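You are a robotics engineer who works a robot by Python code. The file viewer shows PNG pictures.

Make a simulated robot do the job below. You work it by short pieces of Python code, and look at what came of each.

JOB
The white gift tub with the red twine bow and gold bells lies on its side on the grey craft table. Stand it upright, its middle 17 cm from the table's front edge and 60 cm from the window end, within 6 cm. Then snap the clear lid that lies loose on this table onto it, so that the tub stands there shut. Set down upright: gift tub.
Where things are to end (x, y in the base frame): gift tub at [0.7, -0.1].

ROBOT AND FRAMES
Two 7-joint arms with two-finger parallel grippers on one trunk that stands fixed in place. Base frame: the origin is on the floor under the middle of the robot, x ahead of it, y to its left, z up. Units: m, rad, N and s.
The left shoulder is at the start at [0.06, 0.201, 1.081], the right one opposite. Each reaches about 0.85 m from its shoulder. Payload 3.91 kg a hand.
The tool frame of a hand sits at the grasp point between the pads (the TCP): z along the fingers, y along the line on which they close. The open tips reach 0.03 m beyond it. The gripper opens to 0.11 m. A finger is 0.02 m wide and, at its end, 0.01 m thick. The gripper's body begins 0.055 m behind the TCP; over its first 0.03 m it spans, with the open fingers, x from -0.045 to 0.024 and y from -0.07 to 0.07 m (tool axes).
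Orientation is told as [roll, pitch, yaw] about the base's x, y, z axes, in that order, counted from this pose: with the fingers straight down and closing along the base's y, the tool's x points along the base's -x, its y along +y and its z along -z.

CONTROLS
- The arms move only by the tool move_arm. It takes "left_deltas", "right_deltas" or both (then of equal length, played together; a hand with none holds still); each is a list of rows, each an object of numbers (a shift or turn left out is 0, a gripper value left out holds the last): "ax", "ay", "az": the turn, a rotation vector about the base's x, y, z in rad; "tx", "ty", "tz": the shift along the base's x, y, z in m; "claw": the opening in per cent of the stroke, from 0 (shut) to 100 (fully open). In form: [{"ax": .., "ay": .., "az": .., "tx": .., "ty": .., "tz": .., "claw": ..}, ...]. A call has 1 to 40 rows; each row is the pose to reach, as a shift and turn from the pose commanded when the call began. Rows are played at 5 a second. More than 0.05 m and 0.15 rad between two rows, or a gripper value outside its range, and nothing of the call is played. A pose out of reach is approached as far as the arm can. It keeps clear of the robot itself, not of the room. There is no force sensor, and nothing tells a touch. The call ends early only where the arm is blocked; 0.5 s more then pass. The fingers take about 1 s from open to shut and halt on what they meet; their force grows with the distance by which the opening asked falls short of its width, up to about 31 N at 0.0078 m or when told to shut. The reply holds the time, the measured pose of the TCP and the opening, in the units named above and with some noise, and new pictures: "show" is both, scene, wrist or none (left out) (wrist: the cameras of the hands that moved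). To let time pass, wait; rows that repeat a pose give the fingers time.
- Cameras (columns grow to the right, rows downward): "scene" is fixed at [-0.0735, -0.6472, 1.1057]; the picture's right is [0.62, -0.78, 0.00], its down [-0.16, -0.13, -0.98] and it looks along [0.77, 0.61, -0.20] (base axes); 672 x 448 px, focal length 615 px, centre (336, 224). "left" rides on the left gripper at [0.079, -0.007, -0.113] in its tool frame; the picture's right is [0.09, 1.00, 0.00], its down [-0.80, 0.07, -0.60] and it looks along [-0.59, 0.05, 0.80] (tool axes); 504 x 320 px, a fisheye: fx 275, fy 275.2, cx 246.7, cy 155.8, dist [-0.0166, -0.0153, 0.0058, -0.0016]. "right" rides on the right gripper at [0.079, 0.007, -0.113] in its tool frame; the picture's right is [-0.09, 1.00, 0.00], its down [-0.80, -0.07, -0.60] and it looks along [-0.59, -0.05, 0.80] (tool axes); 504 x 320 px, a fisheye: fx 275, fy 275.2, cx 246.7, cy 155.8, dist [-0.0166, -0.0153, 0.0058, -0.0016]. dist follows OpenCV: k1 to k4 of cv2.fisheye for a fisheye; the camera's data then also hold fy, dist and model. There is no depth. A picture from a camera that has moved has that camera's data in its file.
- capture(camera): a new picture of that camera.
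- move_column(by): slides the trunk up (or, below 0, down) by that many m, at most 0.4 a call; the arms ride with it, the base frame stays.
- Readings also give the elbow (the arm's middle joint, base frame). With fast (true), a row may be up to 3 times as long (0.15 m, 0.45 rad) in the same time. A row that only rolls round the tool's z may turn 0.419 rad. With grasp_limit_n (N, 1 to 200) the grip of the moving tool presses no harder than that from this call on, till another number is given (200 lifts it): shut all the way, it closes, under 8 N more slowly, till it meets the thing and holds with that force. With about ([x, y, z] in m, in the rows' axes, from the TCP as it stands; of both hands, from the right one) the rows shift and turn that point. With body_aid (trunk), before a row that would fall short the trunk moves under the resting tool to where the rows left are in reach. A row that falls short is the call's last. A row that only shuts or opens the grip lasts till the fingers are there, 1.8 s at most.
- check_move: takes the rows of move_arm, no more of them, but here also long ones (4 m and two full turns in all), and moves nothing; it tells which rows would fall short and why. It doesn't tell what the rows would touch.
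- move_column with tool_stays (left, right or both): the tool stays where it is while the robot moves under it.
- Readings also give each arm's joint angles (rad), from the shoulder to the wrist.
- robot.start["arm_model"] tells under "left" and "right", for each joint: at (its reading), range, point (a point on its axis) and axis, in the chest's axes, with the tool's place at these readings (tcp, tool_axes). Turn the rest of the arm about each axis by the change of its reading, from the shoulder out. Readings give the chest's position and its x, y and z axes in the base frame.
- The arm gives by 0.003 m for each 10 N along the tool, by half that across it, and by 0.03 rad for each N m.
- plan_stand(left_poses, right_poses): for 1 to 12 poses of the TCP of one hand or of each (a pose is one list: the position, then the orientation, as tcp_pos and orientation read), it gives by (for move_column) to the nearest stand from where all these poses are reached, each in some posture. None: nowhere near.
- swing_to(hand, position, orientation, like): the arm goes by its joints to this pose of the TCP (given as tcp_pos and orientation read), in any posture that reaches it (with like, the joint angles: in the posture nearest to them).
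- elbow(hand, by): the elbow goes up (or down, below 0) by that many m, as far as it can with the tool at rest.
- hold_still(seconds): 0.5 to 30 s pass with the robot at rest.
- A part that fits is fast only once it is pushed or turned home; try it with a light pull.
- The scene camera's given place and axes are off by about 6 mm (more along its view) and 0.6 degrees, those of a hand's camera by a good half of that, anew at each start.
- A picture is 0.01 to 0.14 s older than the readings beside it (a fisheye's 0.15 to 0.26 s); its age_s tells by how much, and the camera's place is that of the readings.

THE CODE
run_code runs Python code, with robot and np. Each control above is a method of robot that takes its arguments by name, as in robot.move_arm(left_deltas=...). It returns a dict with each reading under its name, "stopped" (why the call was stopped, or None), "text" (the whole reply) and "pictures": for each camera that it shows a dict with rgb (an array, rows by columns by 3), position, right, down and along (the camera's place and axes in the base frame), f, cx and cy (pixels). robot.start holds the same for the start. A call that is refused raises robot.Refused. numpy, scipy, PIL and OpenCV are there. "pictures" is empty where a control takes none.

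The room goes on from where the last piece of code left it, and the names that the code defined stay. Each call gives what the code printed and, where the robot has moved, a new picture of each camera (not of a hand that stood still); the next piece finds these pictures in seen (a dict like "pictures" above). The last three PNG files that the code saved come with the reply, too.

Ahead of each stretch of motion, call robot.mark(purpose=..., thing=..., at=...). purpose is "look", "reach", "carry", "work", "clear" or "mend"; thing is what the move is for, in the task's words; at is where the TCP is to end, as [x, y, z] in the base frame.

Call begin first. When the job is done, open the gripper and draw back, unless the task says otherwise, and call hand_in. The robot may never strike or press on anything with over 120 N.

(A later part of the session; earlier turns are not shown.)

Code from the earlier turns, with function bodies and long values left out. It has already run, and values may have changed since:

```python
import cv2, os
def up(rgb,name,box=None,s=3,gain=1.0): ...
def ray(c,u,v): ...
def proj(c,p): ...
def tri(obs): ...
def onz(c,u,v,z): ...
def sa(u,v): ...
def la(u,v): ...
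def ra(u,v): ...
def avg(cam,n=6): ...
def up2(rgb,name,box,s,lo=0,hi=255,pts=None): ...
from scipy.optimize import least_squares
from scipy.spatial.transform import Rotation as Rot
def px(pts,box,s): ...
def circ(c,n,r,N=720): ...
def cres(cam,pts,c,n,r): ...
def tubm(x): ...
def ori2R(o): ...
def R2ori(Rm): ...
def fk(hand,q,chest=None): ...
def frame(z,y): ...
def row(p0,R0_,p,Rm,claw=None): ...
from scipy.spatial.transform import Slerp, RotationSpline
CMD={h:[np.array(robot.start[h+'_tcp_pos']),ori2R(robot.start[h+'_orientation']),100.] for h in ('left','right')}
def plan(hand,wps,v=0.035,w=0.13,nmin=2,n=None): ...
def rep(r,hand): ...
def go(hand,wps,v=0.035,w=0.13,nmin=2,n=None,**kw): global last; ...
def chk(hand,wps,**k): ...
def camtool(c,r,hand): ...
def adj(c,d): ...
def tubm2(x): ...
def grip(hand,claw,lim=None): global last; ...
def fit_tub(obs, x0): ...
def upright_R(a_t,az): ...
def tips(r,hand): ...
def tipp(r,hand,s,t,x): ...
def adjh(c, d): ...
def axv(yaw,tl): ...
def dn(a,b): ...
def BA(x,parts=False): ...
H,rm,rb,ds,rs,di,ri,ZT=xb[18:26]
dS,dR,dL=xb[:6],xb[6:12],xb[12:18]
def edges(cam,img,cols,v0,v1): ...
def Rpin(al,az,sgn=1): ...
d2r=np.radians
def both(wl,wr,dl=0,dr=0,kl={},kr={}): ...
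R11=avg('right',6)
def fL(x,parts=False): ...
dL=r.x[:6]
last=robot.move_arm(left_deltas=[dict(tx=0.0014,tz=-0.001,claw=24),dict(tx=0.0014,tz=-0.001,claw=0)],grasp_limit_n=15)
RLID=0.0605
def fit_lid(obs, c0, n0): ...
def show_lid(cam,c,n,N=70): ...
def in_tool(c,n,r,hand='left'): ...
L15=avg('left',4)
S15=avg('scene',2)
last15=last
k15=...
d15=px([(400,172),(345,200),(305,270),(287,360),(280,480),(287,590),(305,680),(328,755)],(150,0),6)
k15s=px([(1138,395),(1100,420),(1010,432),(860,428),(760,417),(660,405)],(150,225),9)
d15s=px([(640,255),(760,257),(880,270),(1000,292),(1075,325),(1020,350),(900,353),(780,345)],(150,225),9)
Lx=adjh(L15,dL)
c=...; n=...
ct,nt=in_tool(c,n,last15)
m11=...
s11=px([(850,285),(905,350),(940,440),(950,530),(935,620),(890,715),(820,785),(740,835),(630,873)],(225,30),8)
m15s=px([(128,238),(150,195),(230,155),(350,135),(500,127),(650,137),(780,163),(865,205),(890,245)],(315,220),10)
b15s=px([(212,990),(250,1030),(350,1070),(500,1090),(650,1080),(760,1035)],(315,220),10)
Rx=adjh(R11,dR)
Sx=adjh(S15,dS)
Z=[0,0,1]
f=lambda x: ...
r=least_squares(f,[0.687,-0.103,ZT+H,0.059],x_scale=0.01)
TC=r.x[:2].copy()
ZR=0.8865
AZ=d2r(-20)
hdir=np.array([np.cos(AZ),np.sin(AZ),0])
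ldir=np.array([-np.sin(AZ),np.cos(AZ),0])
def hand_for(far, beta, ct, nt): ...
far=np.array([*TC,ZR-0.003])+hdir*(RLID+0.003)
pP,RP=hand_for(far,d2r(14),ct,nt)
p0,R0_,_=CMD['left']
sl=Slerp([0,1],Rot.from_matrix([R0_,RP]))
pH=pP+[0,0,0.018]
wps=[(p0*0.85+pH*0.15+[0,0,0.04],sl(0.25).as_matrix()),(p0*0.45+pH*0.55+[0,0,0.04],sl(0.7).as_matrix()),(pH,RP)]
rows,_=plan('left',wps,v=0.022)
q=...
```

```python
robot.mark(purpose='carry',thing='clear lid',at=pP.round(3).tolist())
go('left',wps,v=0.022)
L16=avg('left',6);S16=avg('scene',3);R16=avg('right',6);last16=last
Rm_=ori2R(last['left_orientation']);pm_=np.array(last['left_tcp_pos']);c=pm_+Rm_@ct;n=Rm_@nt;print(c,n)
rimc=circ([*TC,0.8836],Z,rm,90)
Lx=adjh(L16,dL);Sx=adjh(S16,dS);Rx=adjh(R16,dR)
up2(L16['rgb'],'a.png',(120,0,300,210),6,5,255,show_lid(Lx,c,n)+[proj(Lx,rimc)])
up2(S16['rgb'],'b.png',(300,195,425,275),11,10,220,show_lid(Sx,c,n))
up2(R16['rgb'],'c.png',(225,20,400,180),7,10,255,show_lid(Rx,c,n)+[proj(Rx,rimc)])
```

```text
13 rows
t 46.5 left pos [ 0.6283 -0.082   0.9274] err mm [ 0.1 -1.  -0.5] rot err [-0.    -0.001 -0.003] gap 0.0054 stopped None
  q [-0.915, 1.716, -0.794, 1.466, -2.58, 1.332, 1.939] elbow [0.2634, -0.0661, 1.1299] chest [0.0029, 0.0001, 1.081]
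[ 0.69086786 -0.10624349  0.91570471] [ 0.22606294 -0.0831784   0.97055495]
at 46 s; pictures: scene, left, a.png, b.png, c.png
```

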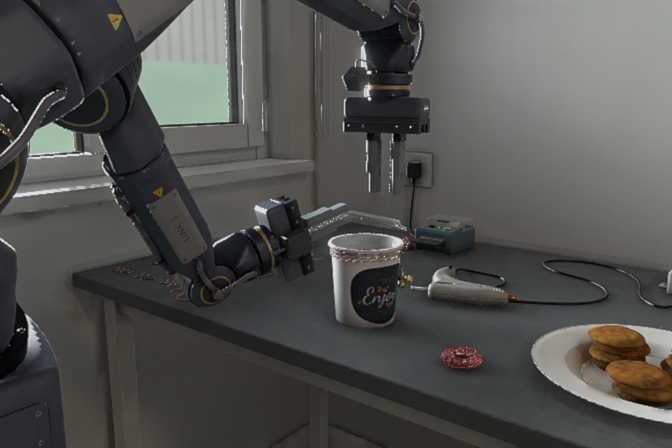

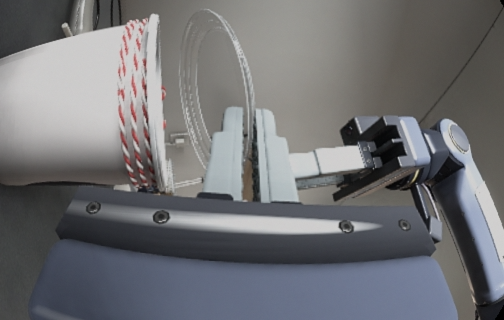

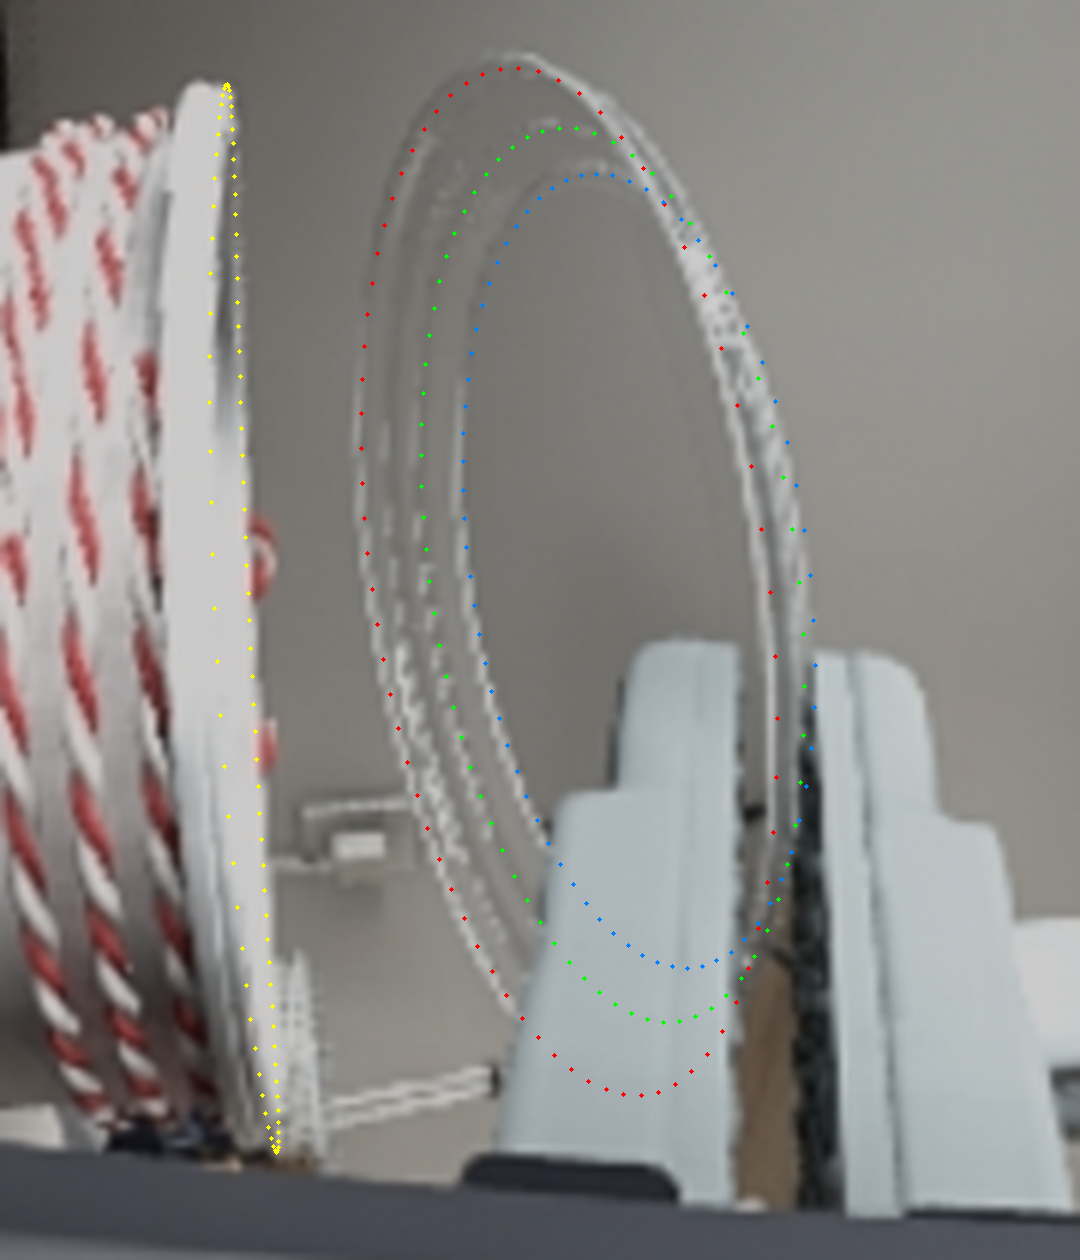

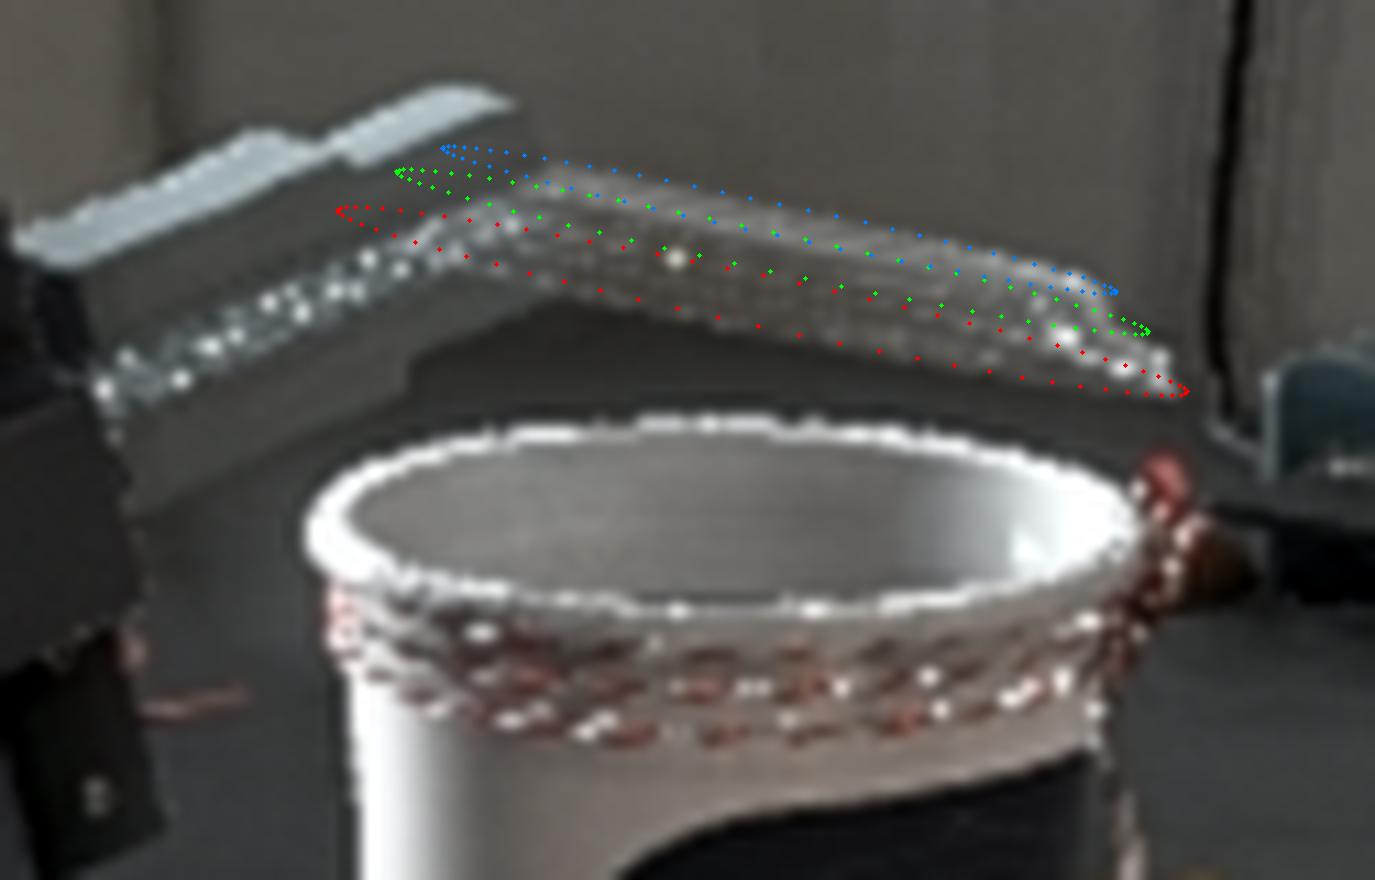

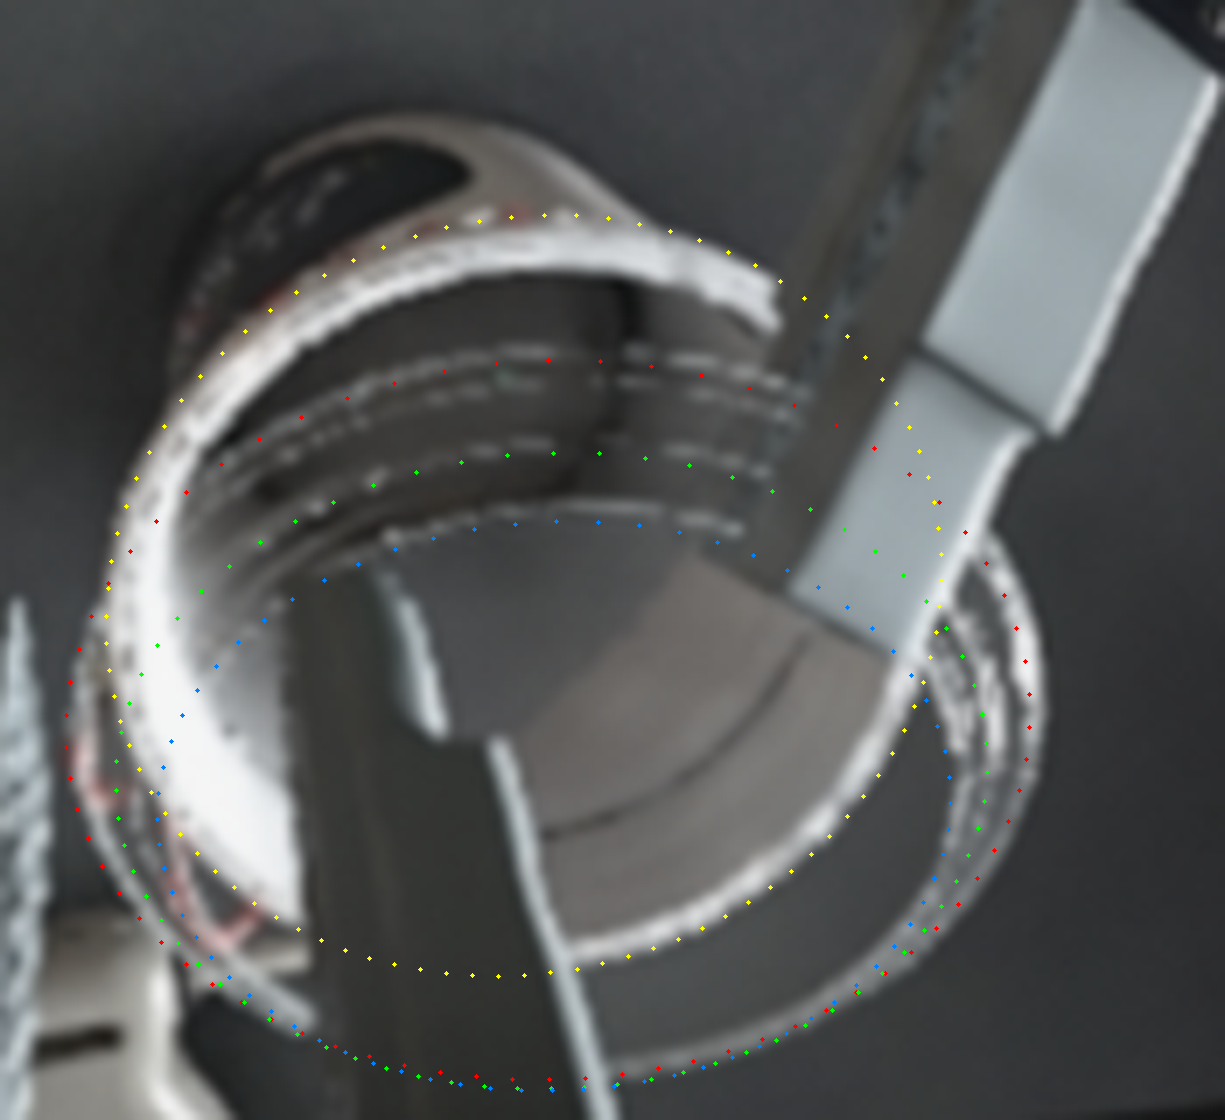

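```python
k16=px([(515,56),(465,80),(420,135),(385,215),(363,330),(357,450),(365,570),(385,690),(420,820),(465,930),(510,1010),(570,82),(620,135),(725,380),(755,500),(770,620),(775,750),(768,880)],(120,0),6)
d16=px([(590,167),(520,200),(480,270),(462,380),(458,490),(470,600),(495,710),(540,830)],(120,0),6)
k16r=px([(205,470),(290,415),(400,372),(530,350),(640,350),(770,380),(990,545),(1030,640),(1040,720),(1020,815),(965,910),(880,985),(760,1050),(620,1078),(300,1025),(200,970),(120,880),(80,780),(78,690)],(225,20),7)
d16r=px([(220,655),(280,603),(390,538),(480,515),(600,505),(735,527),(935,680),(958,760),(945,860)],(225,20),7)
k16s=px([(480,272),(600,300),(730,330),(870,358),(1000,378),(1120,393),(1170,388)],(300,195),11)
res={}
for nm,ob in dict(L=[(Lx,k16,RLID,0.0005,1),(Lx,d16,0.0475,0.011,1)],R=[(Rx,k16r,RLID,0.0005,1),(Rx,d16r,0.048,0.011,1)],all=[(Lx,k16,RLID,0.0005,1),(Lx,d16,0.0475,0.011,1),(Rx,k16r,RLID,0.0005,1),(Rx,d16r,0.048,0.011,1),(Sx,k16s,RLID,0,0.7)]).items():
    c_,n_=fit_lid(ob,c,n);res[nm]=(c_,n_);d=c_-[*TC,0.8845];print(nm,c_.round(4),n_.round(3),'fwd,left,up mm',(1000*np.array([d@hdir,d@ldir,d[2]])).round(1),'tilt',np.degrees([np.arcsin(n_@hdir),np.arcsin(n_@ldir)]).round(1))
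# the rim as the left camera sees it
rimL=px([(212,81),(235,100),(242,300),(250,520),(262,750),(275,1000)],(120,0),6)
for dz in (0,0.001,0.002): print(dz,cres(Lx,rimL[2:],[*TC,0.8836+dz],Z,0.057).round(1))
print(proj(Lx,circ([*TC,0.882],Z,0.059))[:,1].min(),rimL[0])
m16=px([(112,620),(125,510),(170,415),(250,325),(350,268),(660,235),(770,280),(915,700),(860,800),(770,890),(660,947),(580,967),(280,915),(190,845),(135,750)],(225,20),7)
f=lambda x:cres(Rx,m16,[x[0],x[1],0.8836],Z,x[2])
print(least_squares(f,[*TC,0.059],x_scale=0.01).x.round(4))
```

```text
res 0.43
L [ 0.6883 -0.1038  0.9144] [ 0.221 -0.077  0.972] fwd,left,up mm [ 2.1  0.3 29.9] tilt [13.5  0.2]
res 0.2
R [ 0.6897 -0.1052  0.9158] [ 0.211 -0.091  0.973] fwd,left,up mm [ 3.8 -0.6 31.3] tilt [13.3 -0.8]
res 0.45
all [ 0.6898 -0.1049  0.9148] [ 0.22  -0.083  0.972] fwd,left,up mm [ 3.9 -0.2 30.3] tilt [13.6 -0.1]
0 [0.8 0.9 1.1 0.7]
0.001 [ 0.4 -0.2 -0.   0.6]
0.002 [-1.1  1.3  1.2 -0.5]
13.672144272771817 [154.91666667  13.08333333]
[ 0.6865 -0.1034  0.0587]
at 46 s; pictures: none, as the robot has not moved
```

```python
c16,n16=res['all'];ct,nt=in_tool(c16,n16,last16);ZR=0.8845
off=np.array(last16['left_tcp_pos'])-CMD['left'][0]
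def pose(over,dz,beta):
    p,Rm=hand_for(np.array([*TC,ZR+dz])+hdir*(RLID+over),d2r(beta),ct,nt);return p-off,Rm
seq=[pose(0.003,0.011,14.2),pose(0.0035,0.005,14.8),pose(0.0035,0.0,15),pose(0.0035,-0.003,15),pose(0.003,-0.004,15),pose(0.0015,-0.004,15),pose(0.0005,-0.004,15)]
p0,R0_,_=CMD['left']
for p,Rm in seq: print((p-p0).round(4),Rot.from_matrix(Rm@R0_.T).as_rotvec().round(3))
last=robot.move_arm(left_deltas=[row(p0,R0_,p,Rm) for p,Rm in seq]);CMD['left']=[seq[-1][0],seq[-1][1],0];rep(last,'left')
def look(tag):
    global Lx,Sx,Rx,Lq,Sq,Rq
    Lq=avg('left',6);Sq=avg('scene',3);Rq=avg('right',6);Lx=adjh(Lq,dL);Sx=adjh(Sq,dS);Rx=adjh(Rq,dR);VIEWS[tag]=(Lq,Sq,Rq,last)
VIEWS={}
look(17)
Rm_=ori2R(last['left_orientation']);pm_=np.array(last['left_tcp_pos']);c=pm_+Rm_@ct;n=Rm_@nt;print(c,n)
up2(Lq['rgb'],'a.png',(120,0,300,210),6,5,255)
up2(Sq['rgb'],'b.png',(300,195,425,275),11,10,220)
up2(Rq['rgb'],'c.png',(225,20,400,180),7,10,255,show_lid(Rx,c,n)[:1]+[proj(Rx,rimc)])
```

```text
[ 0.0011 -0.0003 -0.0038] [ 0.002  0.01  -0.   ]
[ 0.0018 -0.0006 -0.0085] [ 0.005  0.019 -0.   ]
[ 0.0019 -0.0006 -0.013 ] [ 0.006  0.023 -0.   ]
[ 0.0019 -0.0006 -0.016 ] [ 0.006  0.023 -0.   ]
[ 0.0015 -0.0005 -0.017 ] [ 0.006  0.023 -0.   ]
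[ 0.0001  0.0001 -0.017 ] [ 0.006  0.023 -0.   ]
[-0.0009  0.0004 -0.017 ] [ 0.006  0.023 -0.   ]
t 48.1 left pos [ 0.6275 -0.0807  0.9089] err mm [ 0.2 -0.1 -2. ] rot err [0.003 0.    0.   ] gap 0.0054 stopped None
  q [-0.901, 1.742, -0.782, 1.45, -2.58, 1.326, 1.932] elbow [0.2658, -0.0609, 1.1176] chest [0.0029, -0.0, 1.081]
[ 0.68877912 -0.10333499  0.89460355] [ 0.24357118 -0.09154296  0.96555319]
at 48 s; pictures: scene, left, a.png, b.png, c.png
```

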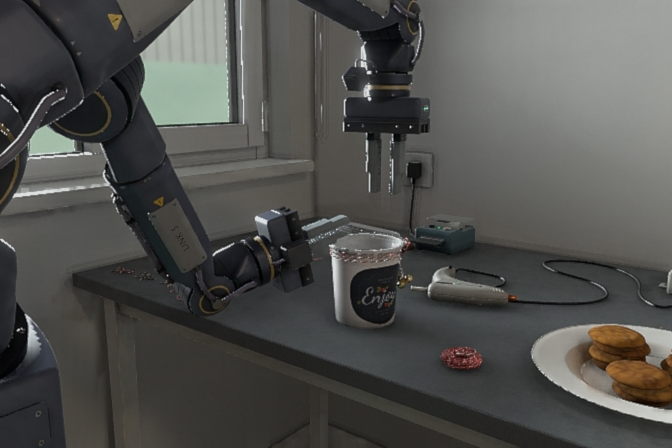

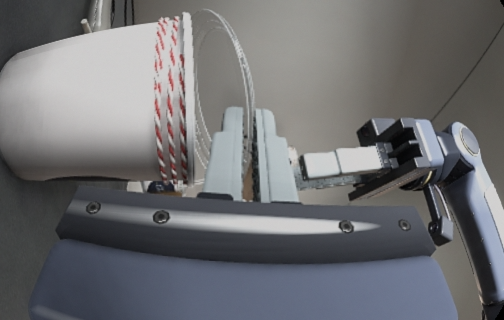

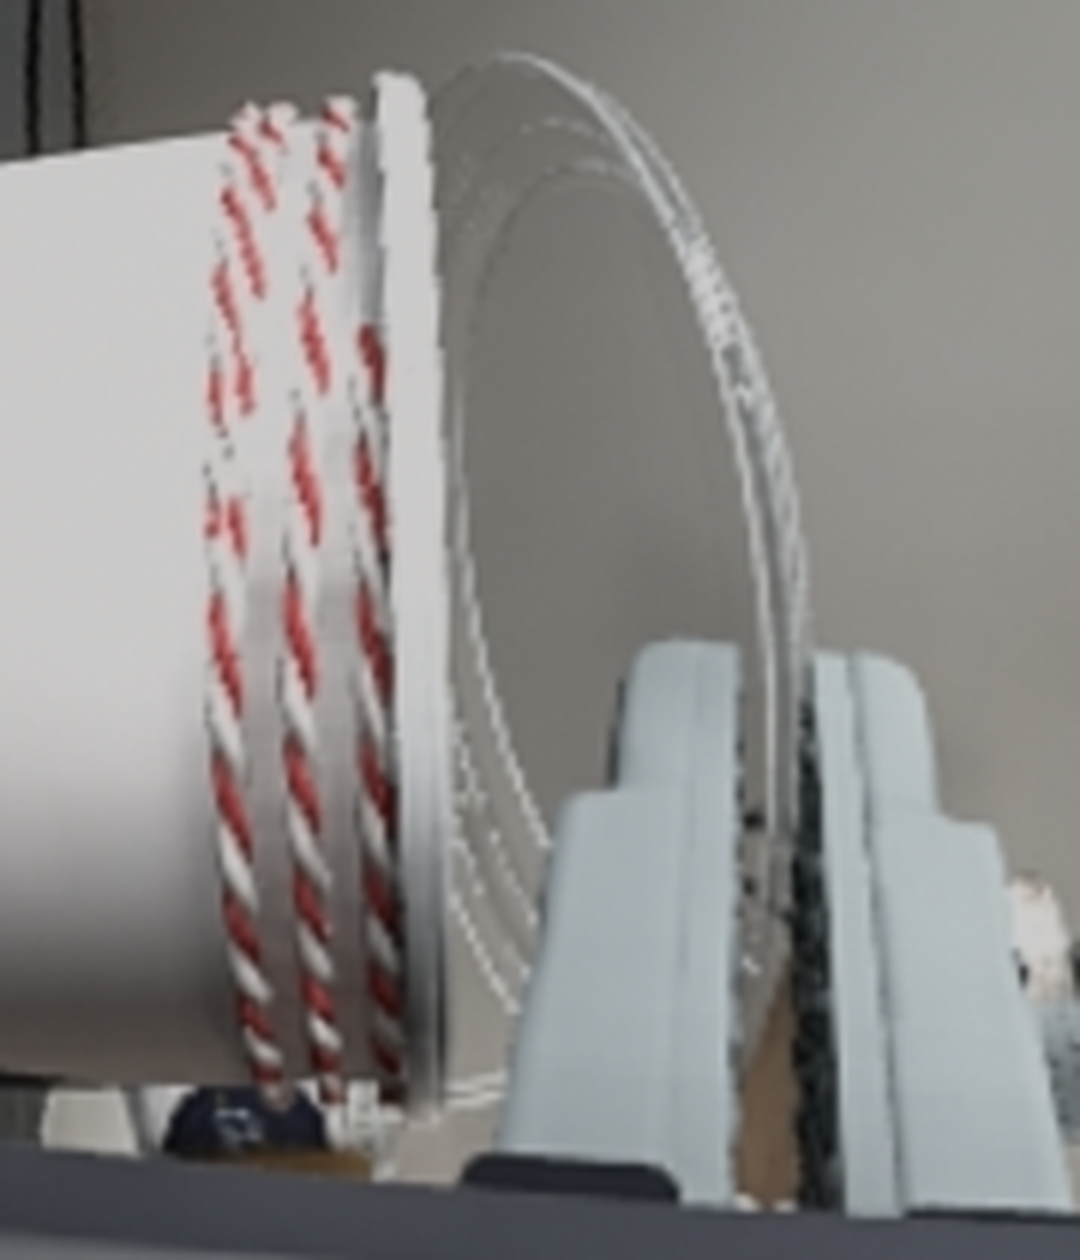

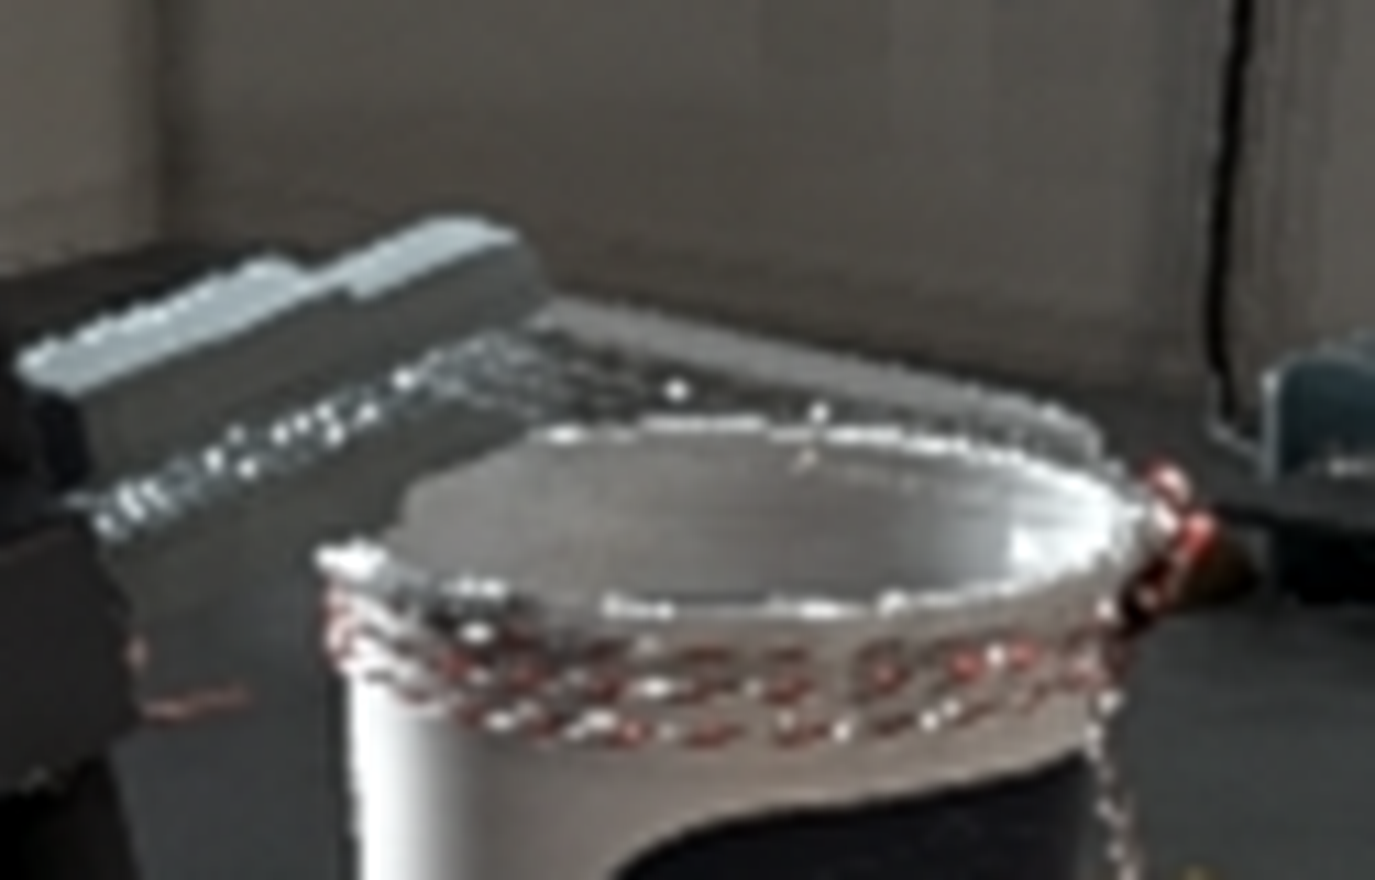

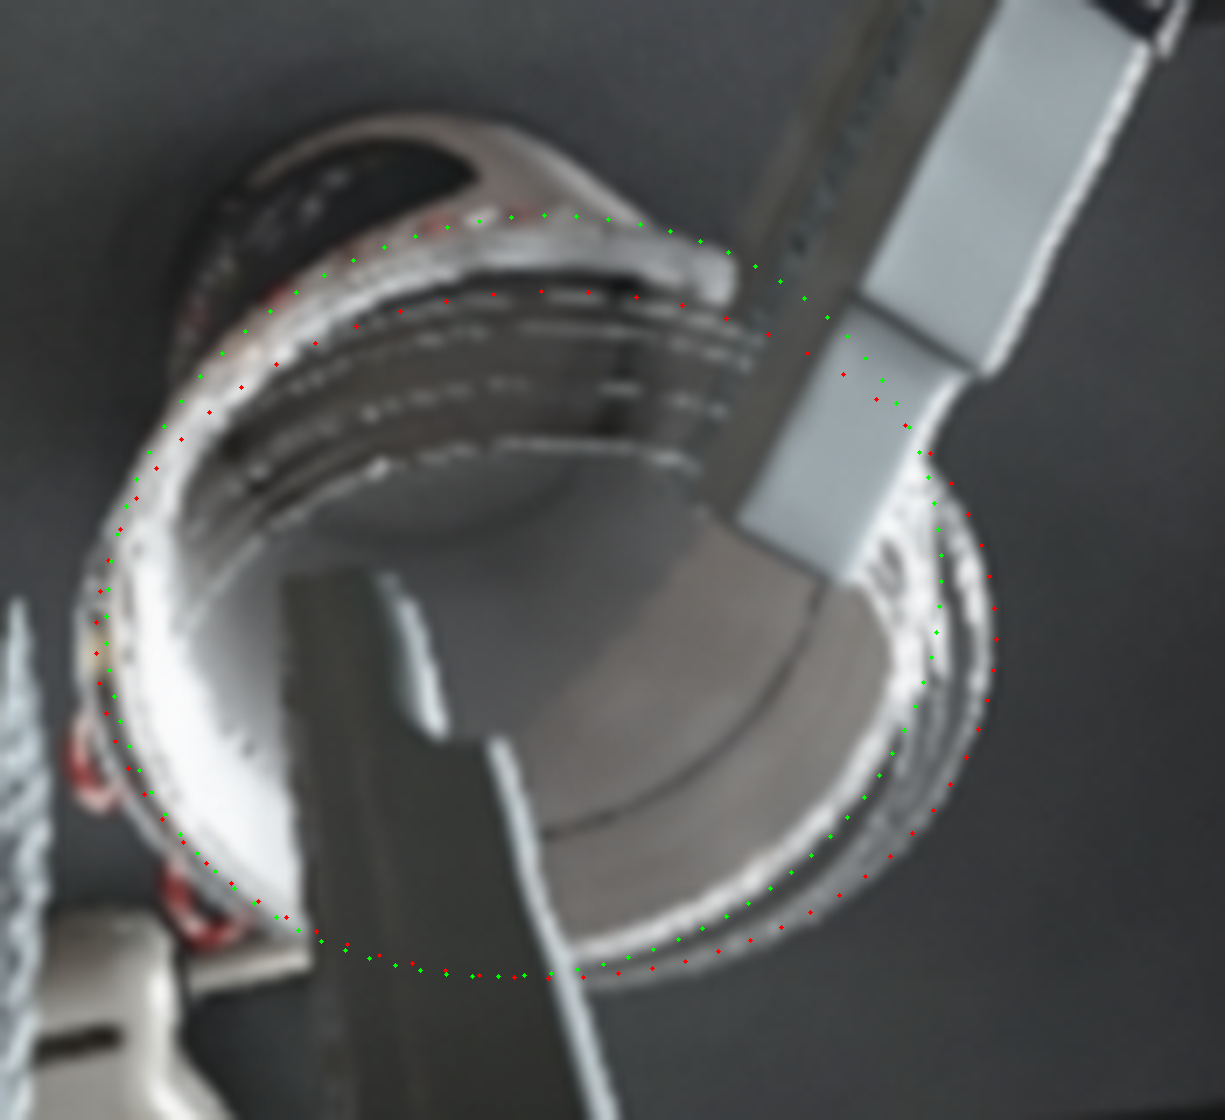

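```python
p0,R0_,_=CMD['left'];zt_=R0_[:,2];PREL=p0.copy()
robot.mark(purpose='clear',thing='clear lid',at=(p0-zt_*0.07).round(3).tolist())
up_=np.array([0,0,1.])
rows=[row(p0,R0_,p0+up_*0.001,R0_,11)]+[row(p0,R0_,p0+up_*0.0015,R0_,11)]*2+[row(p0,R0_,p0+up_*dz-zt_*s,R0_,11) for s,dz in ((0.002,0.0015),(0.005,0.001),(0.008,0.0),(0.011,-0.0015))]
last=robot.move_arm(left_deltas=rows);CMD['left']=[p0-up_*0.0015-zt_*0.011,R0_,11];rep(last,'left')
look(18)
up2(Lq['rgb'],'a.png',(120,0,300,210),6,5,255)
up2(Sq['rgb'],'b.png',(300,195,425,275),11,10,220)
up2(Rq['rgb'],'c.png',(225,20,400,180),7,10,255,[proj(Rx,rimc)])
```

```text
t 49.8 left pos [ 0.6166 -0.078   0.9062] err mm [-0.7 -1.  -0.5] rot err [ 0.004  0.002 -0.002] gap 0.0126 stopped None
  q [-0.911, 1.744, -0.771, 1.487, -2.574, 1.356, 1.943] elbow [0.2657, -0.0638, 1.1171] chest [0.0029, -0.0, 1.081]
at 50 s; pictures: scene, left, a.png, b.png, c.png
```

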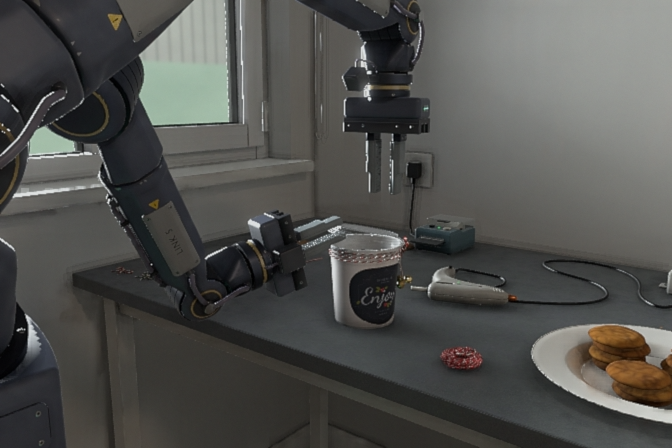

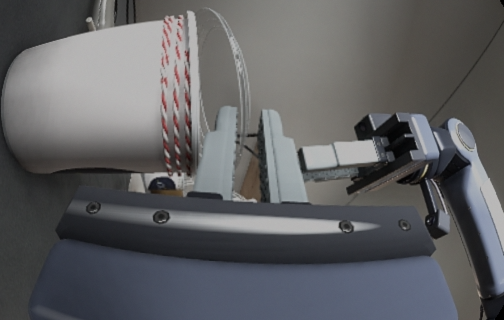

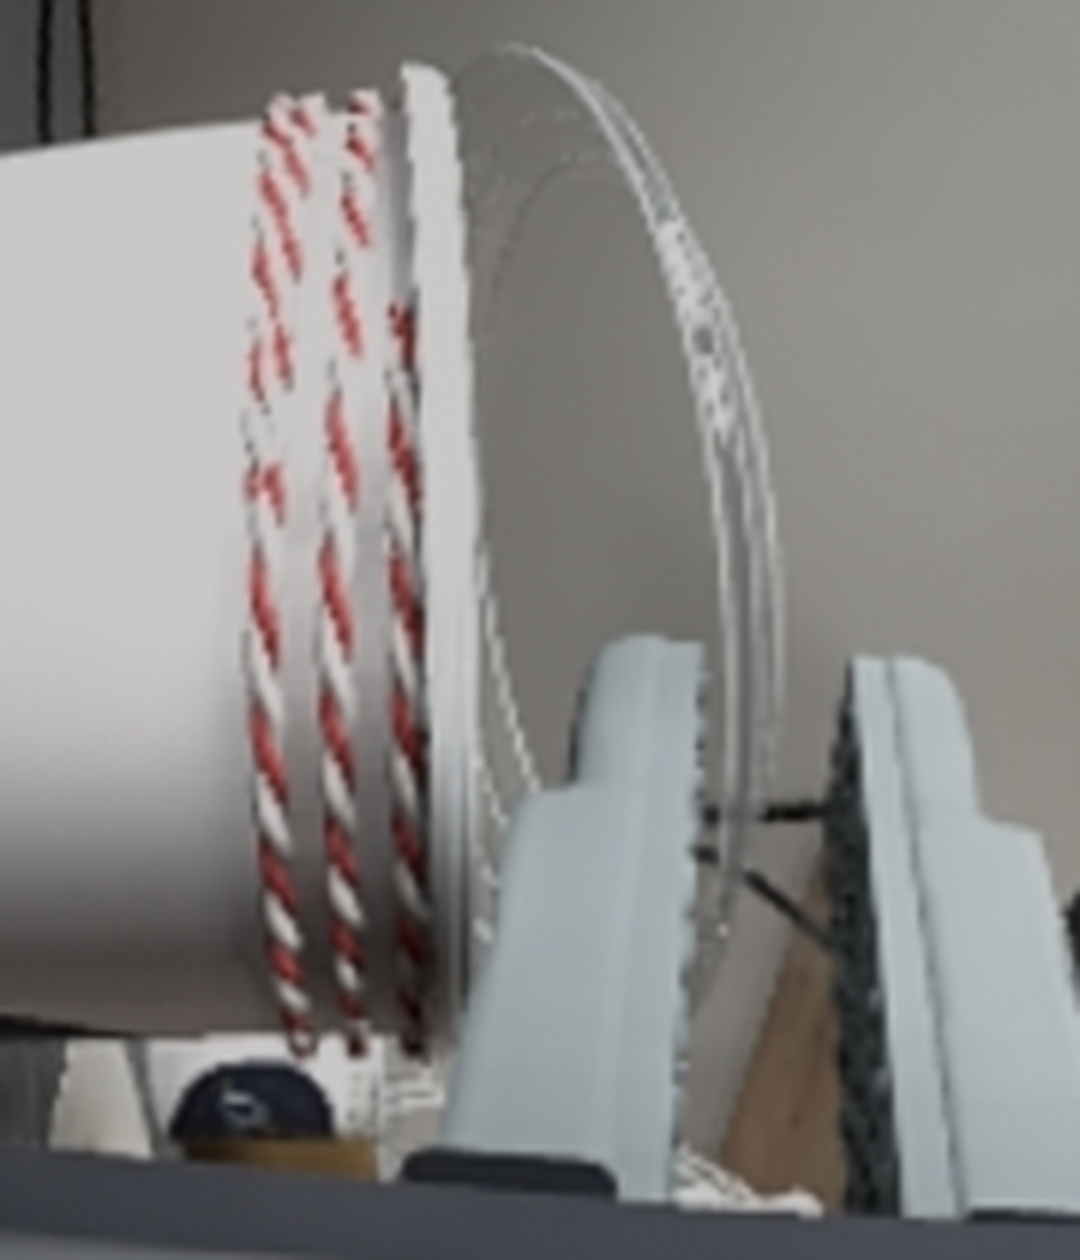

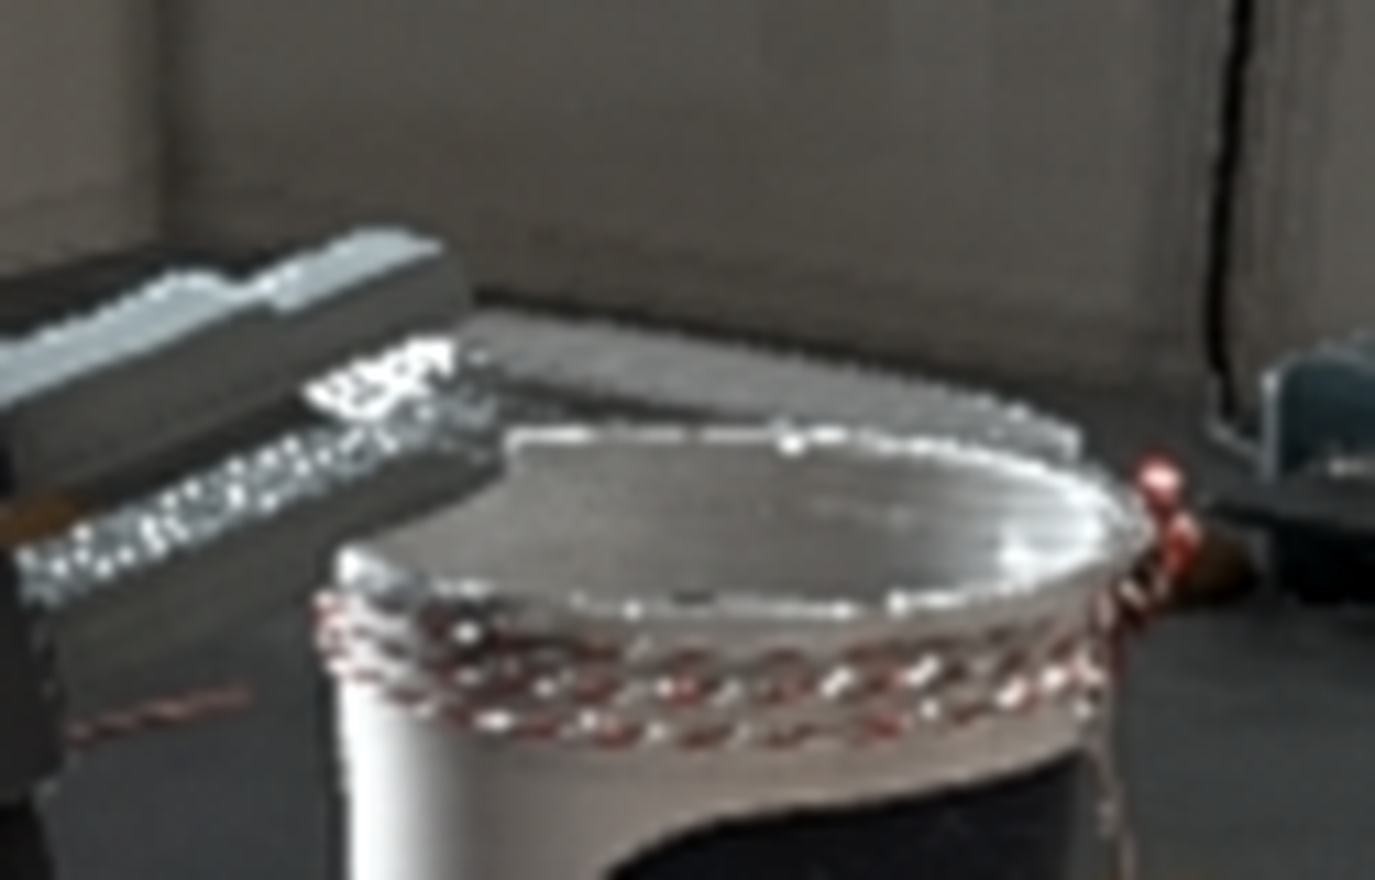

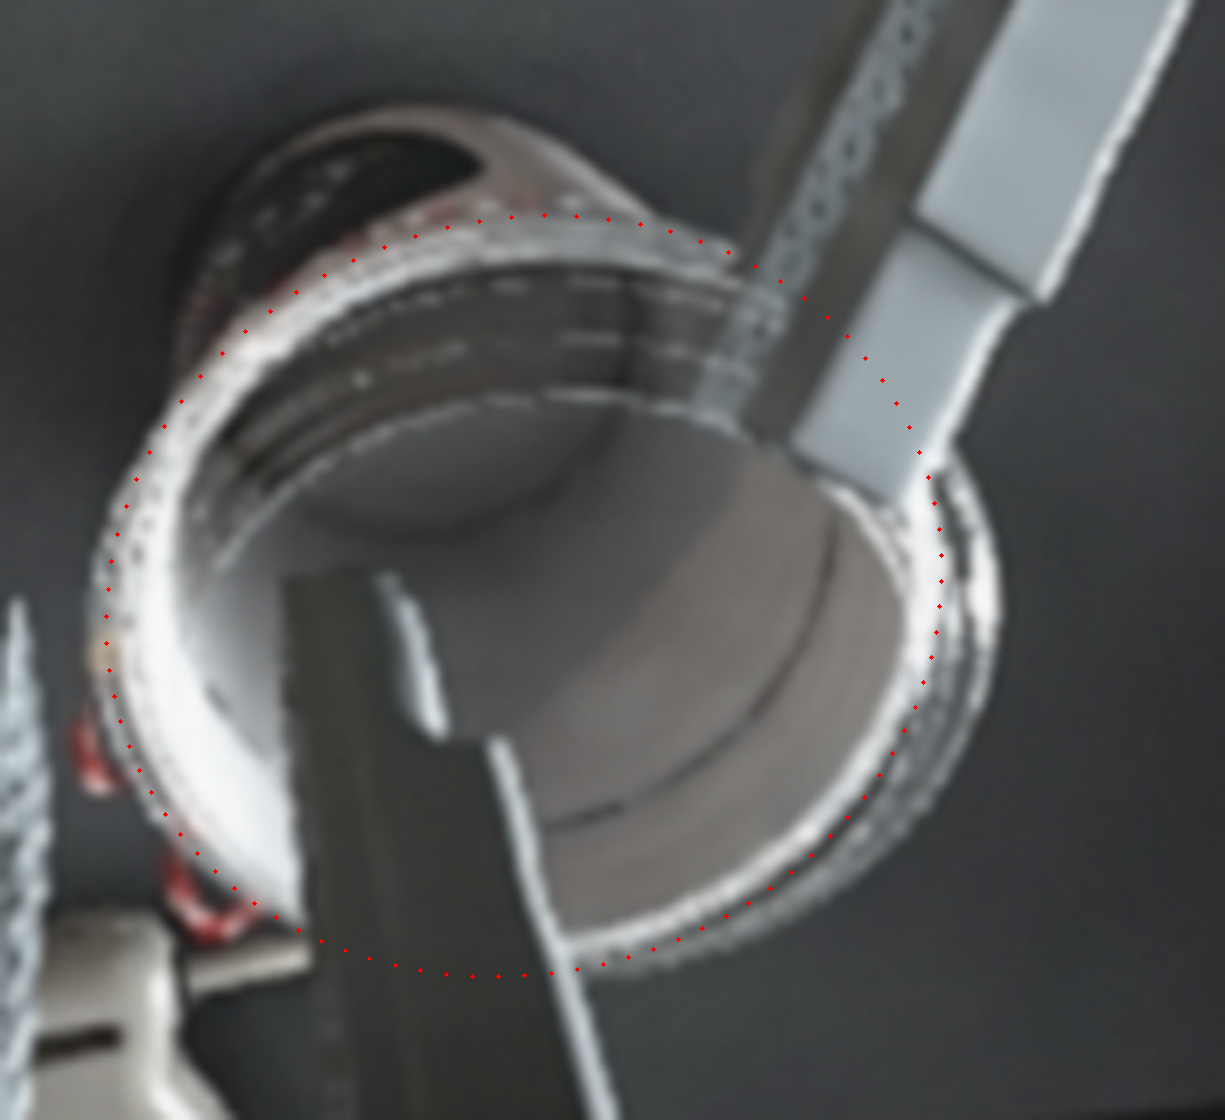

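```python
k18=px([(510,47),(470,62),(560,70),(610,130),(670,260),(705,430),(722,560),(730,700),(730,820),(722,930),(487,930)],(120,0),6)
d18=px([(580,168),(530,195),(497,280),(485,600),(505,690),(535,785),(780,620),(778,720)],(120,0),6)
k18r=px([(950,445),(985,520),(997,610),(980,700),(935,800),(860,875),(760,935),(640,970),(100,570),(88,650),(110,760),(600,258),(700,272)],(225,20),7)
d18r=px([(220,570),(280,500),(360,445),(450,408),(580,395),(700,410),(845,495),(895,560)],(225,20),7)
c18,n18=fit_lid([(Lx,k18,RLID,0.0005,1),(Lx,d18,0.0475,0.011,1),(Rx,k18r,RLID,0.0005,1),(Rx,d18r,0.048,0.011,1)],c-hdir*0.004,n)
d=c18-[*TC,ZR];print(c18.round(4),'fwd,left,up mm',(1000*np.array([d@hdir,d@ldir,d[2]])).round(1),'tilt',np.degrees([np.arcsin(n18@hdir),np.arcsin(n18@ldir)]).round(1))
ct2,nt2=in_tool(c18,n18,last);q=circ(ct2,nt2,RLID);print('near edge in tool',q[np.argmin(q[:,2])].round(4))
def shift(a,b,box):
    A=cv2.cvtColor(a.astype(np.float32),cv2.COLOR_RGB2GRAY);B=cv2.cvtColor(b.astype(np.float32),cv2.COLOR_RGB2GRAY)
    x0,y0,x1,y1=box;T=A[y0:y1,x0:x1];M=np.array([[1,0,x0],[0,1,y0]],np.float32)
    cc,M=cv2.findTransformECC(T,B,M,cv2.MOTION_TRANSLATION,(3,100,1e-6),None,1);return (M[:,2]-[x0,y0]).round(2)
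for tag in (17,18):
    Sv=VIEWS[tag][1]['rgb'];Rv_=VIEWS[tag][2]['rgb']
    print(tag,'scene upper',shift(S16['rgb'],Sv,(345,260,400,280)),'scene lower',shift(S16['rgb'],Sv,(330,300,400,332)),'right bottom',shift(R16['rgb'],Rv_,(255,30,310,48)))
Rm_=ori2R(last['left_orientation']);pm_=np.array(last['left_tcp_pos']);g=last['left_finger_gap']/2
for nm,(y,z) in dict(tip_pad=(-g,0.03),tip_back=(-g-0.0095,0.027),thin_root=(-g-0.0105,0.001),thick=(-g-0.0153,0.001)).items():
    p=pm_+Rm_@np.array([0,y,z]);print(nm,'r',round(-(p-[*TC,0])@hdir,4),'h',round(p[2]-ZR,4))
up2(Rq['rgb'],'c.png',(225,20,400,180),7,10,255,show_lid(Rx,c18,n18))
```

```text
res 0.67
[ 0.686  -0.1029  0.8927] fwd,left,up mm [-0.4  0.4  8.2] tilt [12.3 -0. ]
near edge in tool [ 0.0005 -0.0041  0.0141]
17 scene upper [-0.63  0.12] scene lower [-0.32  0.14] right bottom [ 0.2  -0.05]
18 scene upper [-1.33  0.16] scene lower [-1.11  0.33] right bottom [ 0.69 -1.16]
tip_pad r 0.0435 h 0.0228
tip_back r 0.0442 h 0.0128
thin_root r 0.0692 h 0.0056
thick r 0.068 h 0.001
at 50 s; pictures: c.png
```

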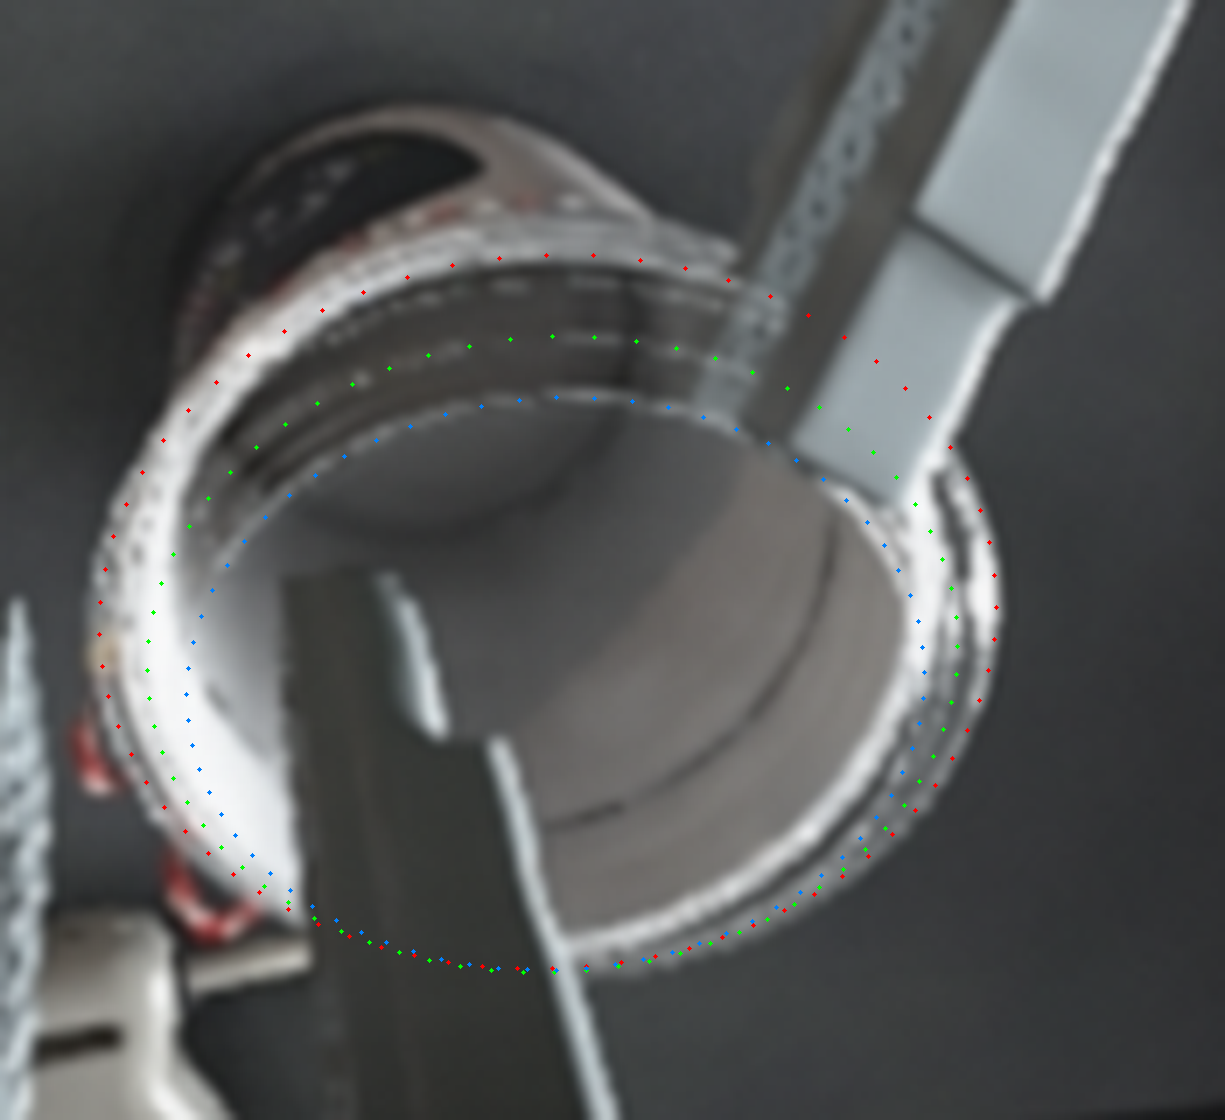

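```python
p0,R0_,_=CMD['left'];zt_=R0_[:,2]
sq=((0.003,-0.002),(0.007,-0.004),(0.012,-0.005),(0.017,-0.0055),(0.022,-0.0055),(0.029,-0.004),(0.038,0.0),(0.045,0.003))
rows=[row(p0,R0_,p0+up_*dz-zt_*s,R0_,11) for s,dz in sq]
last=robot.move_arm(left_deltas=rows);CMD['left']=[p0+up_*sq[-1][1]-zt_*sq[-1][0],R0_,11];rep(last,'left')
look(19)
up2(Lq['rgb'],'a.png',(120,0,300,210),6,5,255)
up2(Sq['rgb'],'b.png',(300,195,425,275),11,10,220)
up2(Rq['rgb'],'c.png',(225,20,400,180),7,10,255)
print('scene upper',shift(S16['rgb'],Sq['rgb'],(345,260,400,280)),'scene lower',shift(S16['rgb'],Sq['rgb'],(330,300,400,332)),'right bottom',shift(R16['rgb'],Rq['rgb'],(255,30,310,48)))
```

```text
t 51.8 left pos [ 0.5751 -0.0633  0.8972] err mm [-1.1 -1.3 -1.5] rot err [ 0.003  0.003 -0.001] gap 0.0126 stopped None
  q [-0.956, 1.747, -0.728, 1.634, -2.545, 1.475, 1.977] elbow [0.2499, -0.0746, 1.1192] chest [0.0028, 0.0001, 1.081]
scene upper [-3.86  0.6 ] scene lower [-3.4   0.77] right bottom [ 2.47 -3.68]
at 52 s; pictures: scene, left, a.png, b.png, c.png
```

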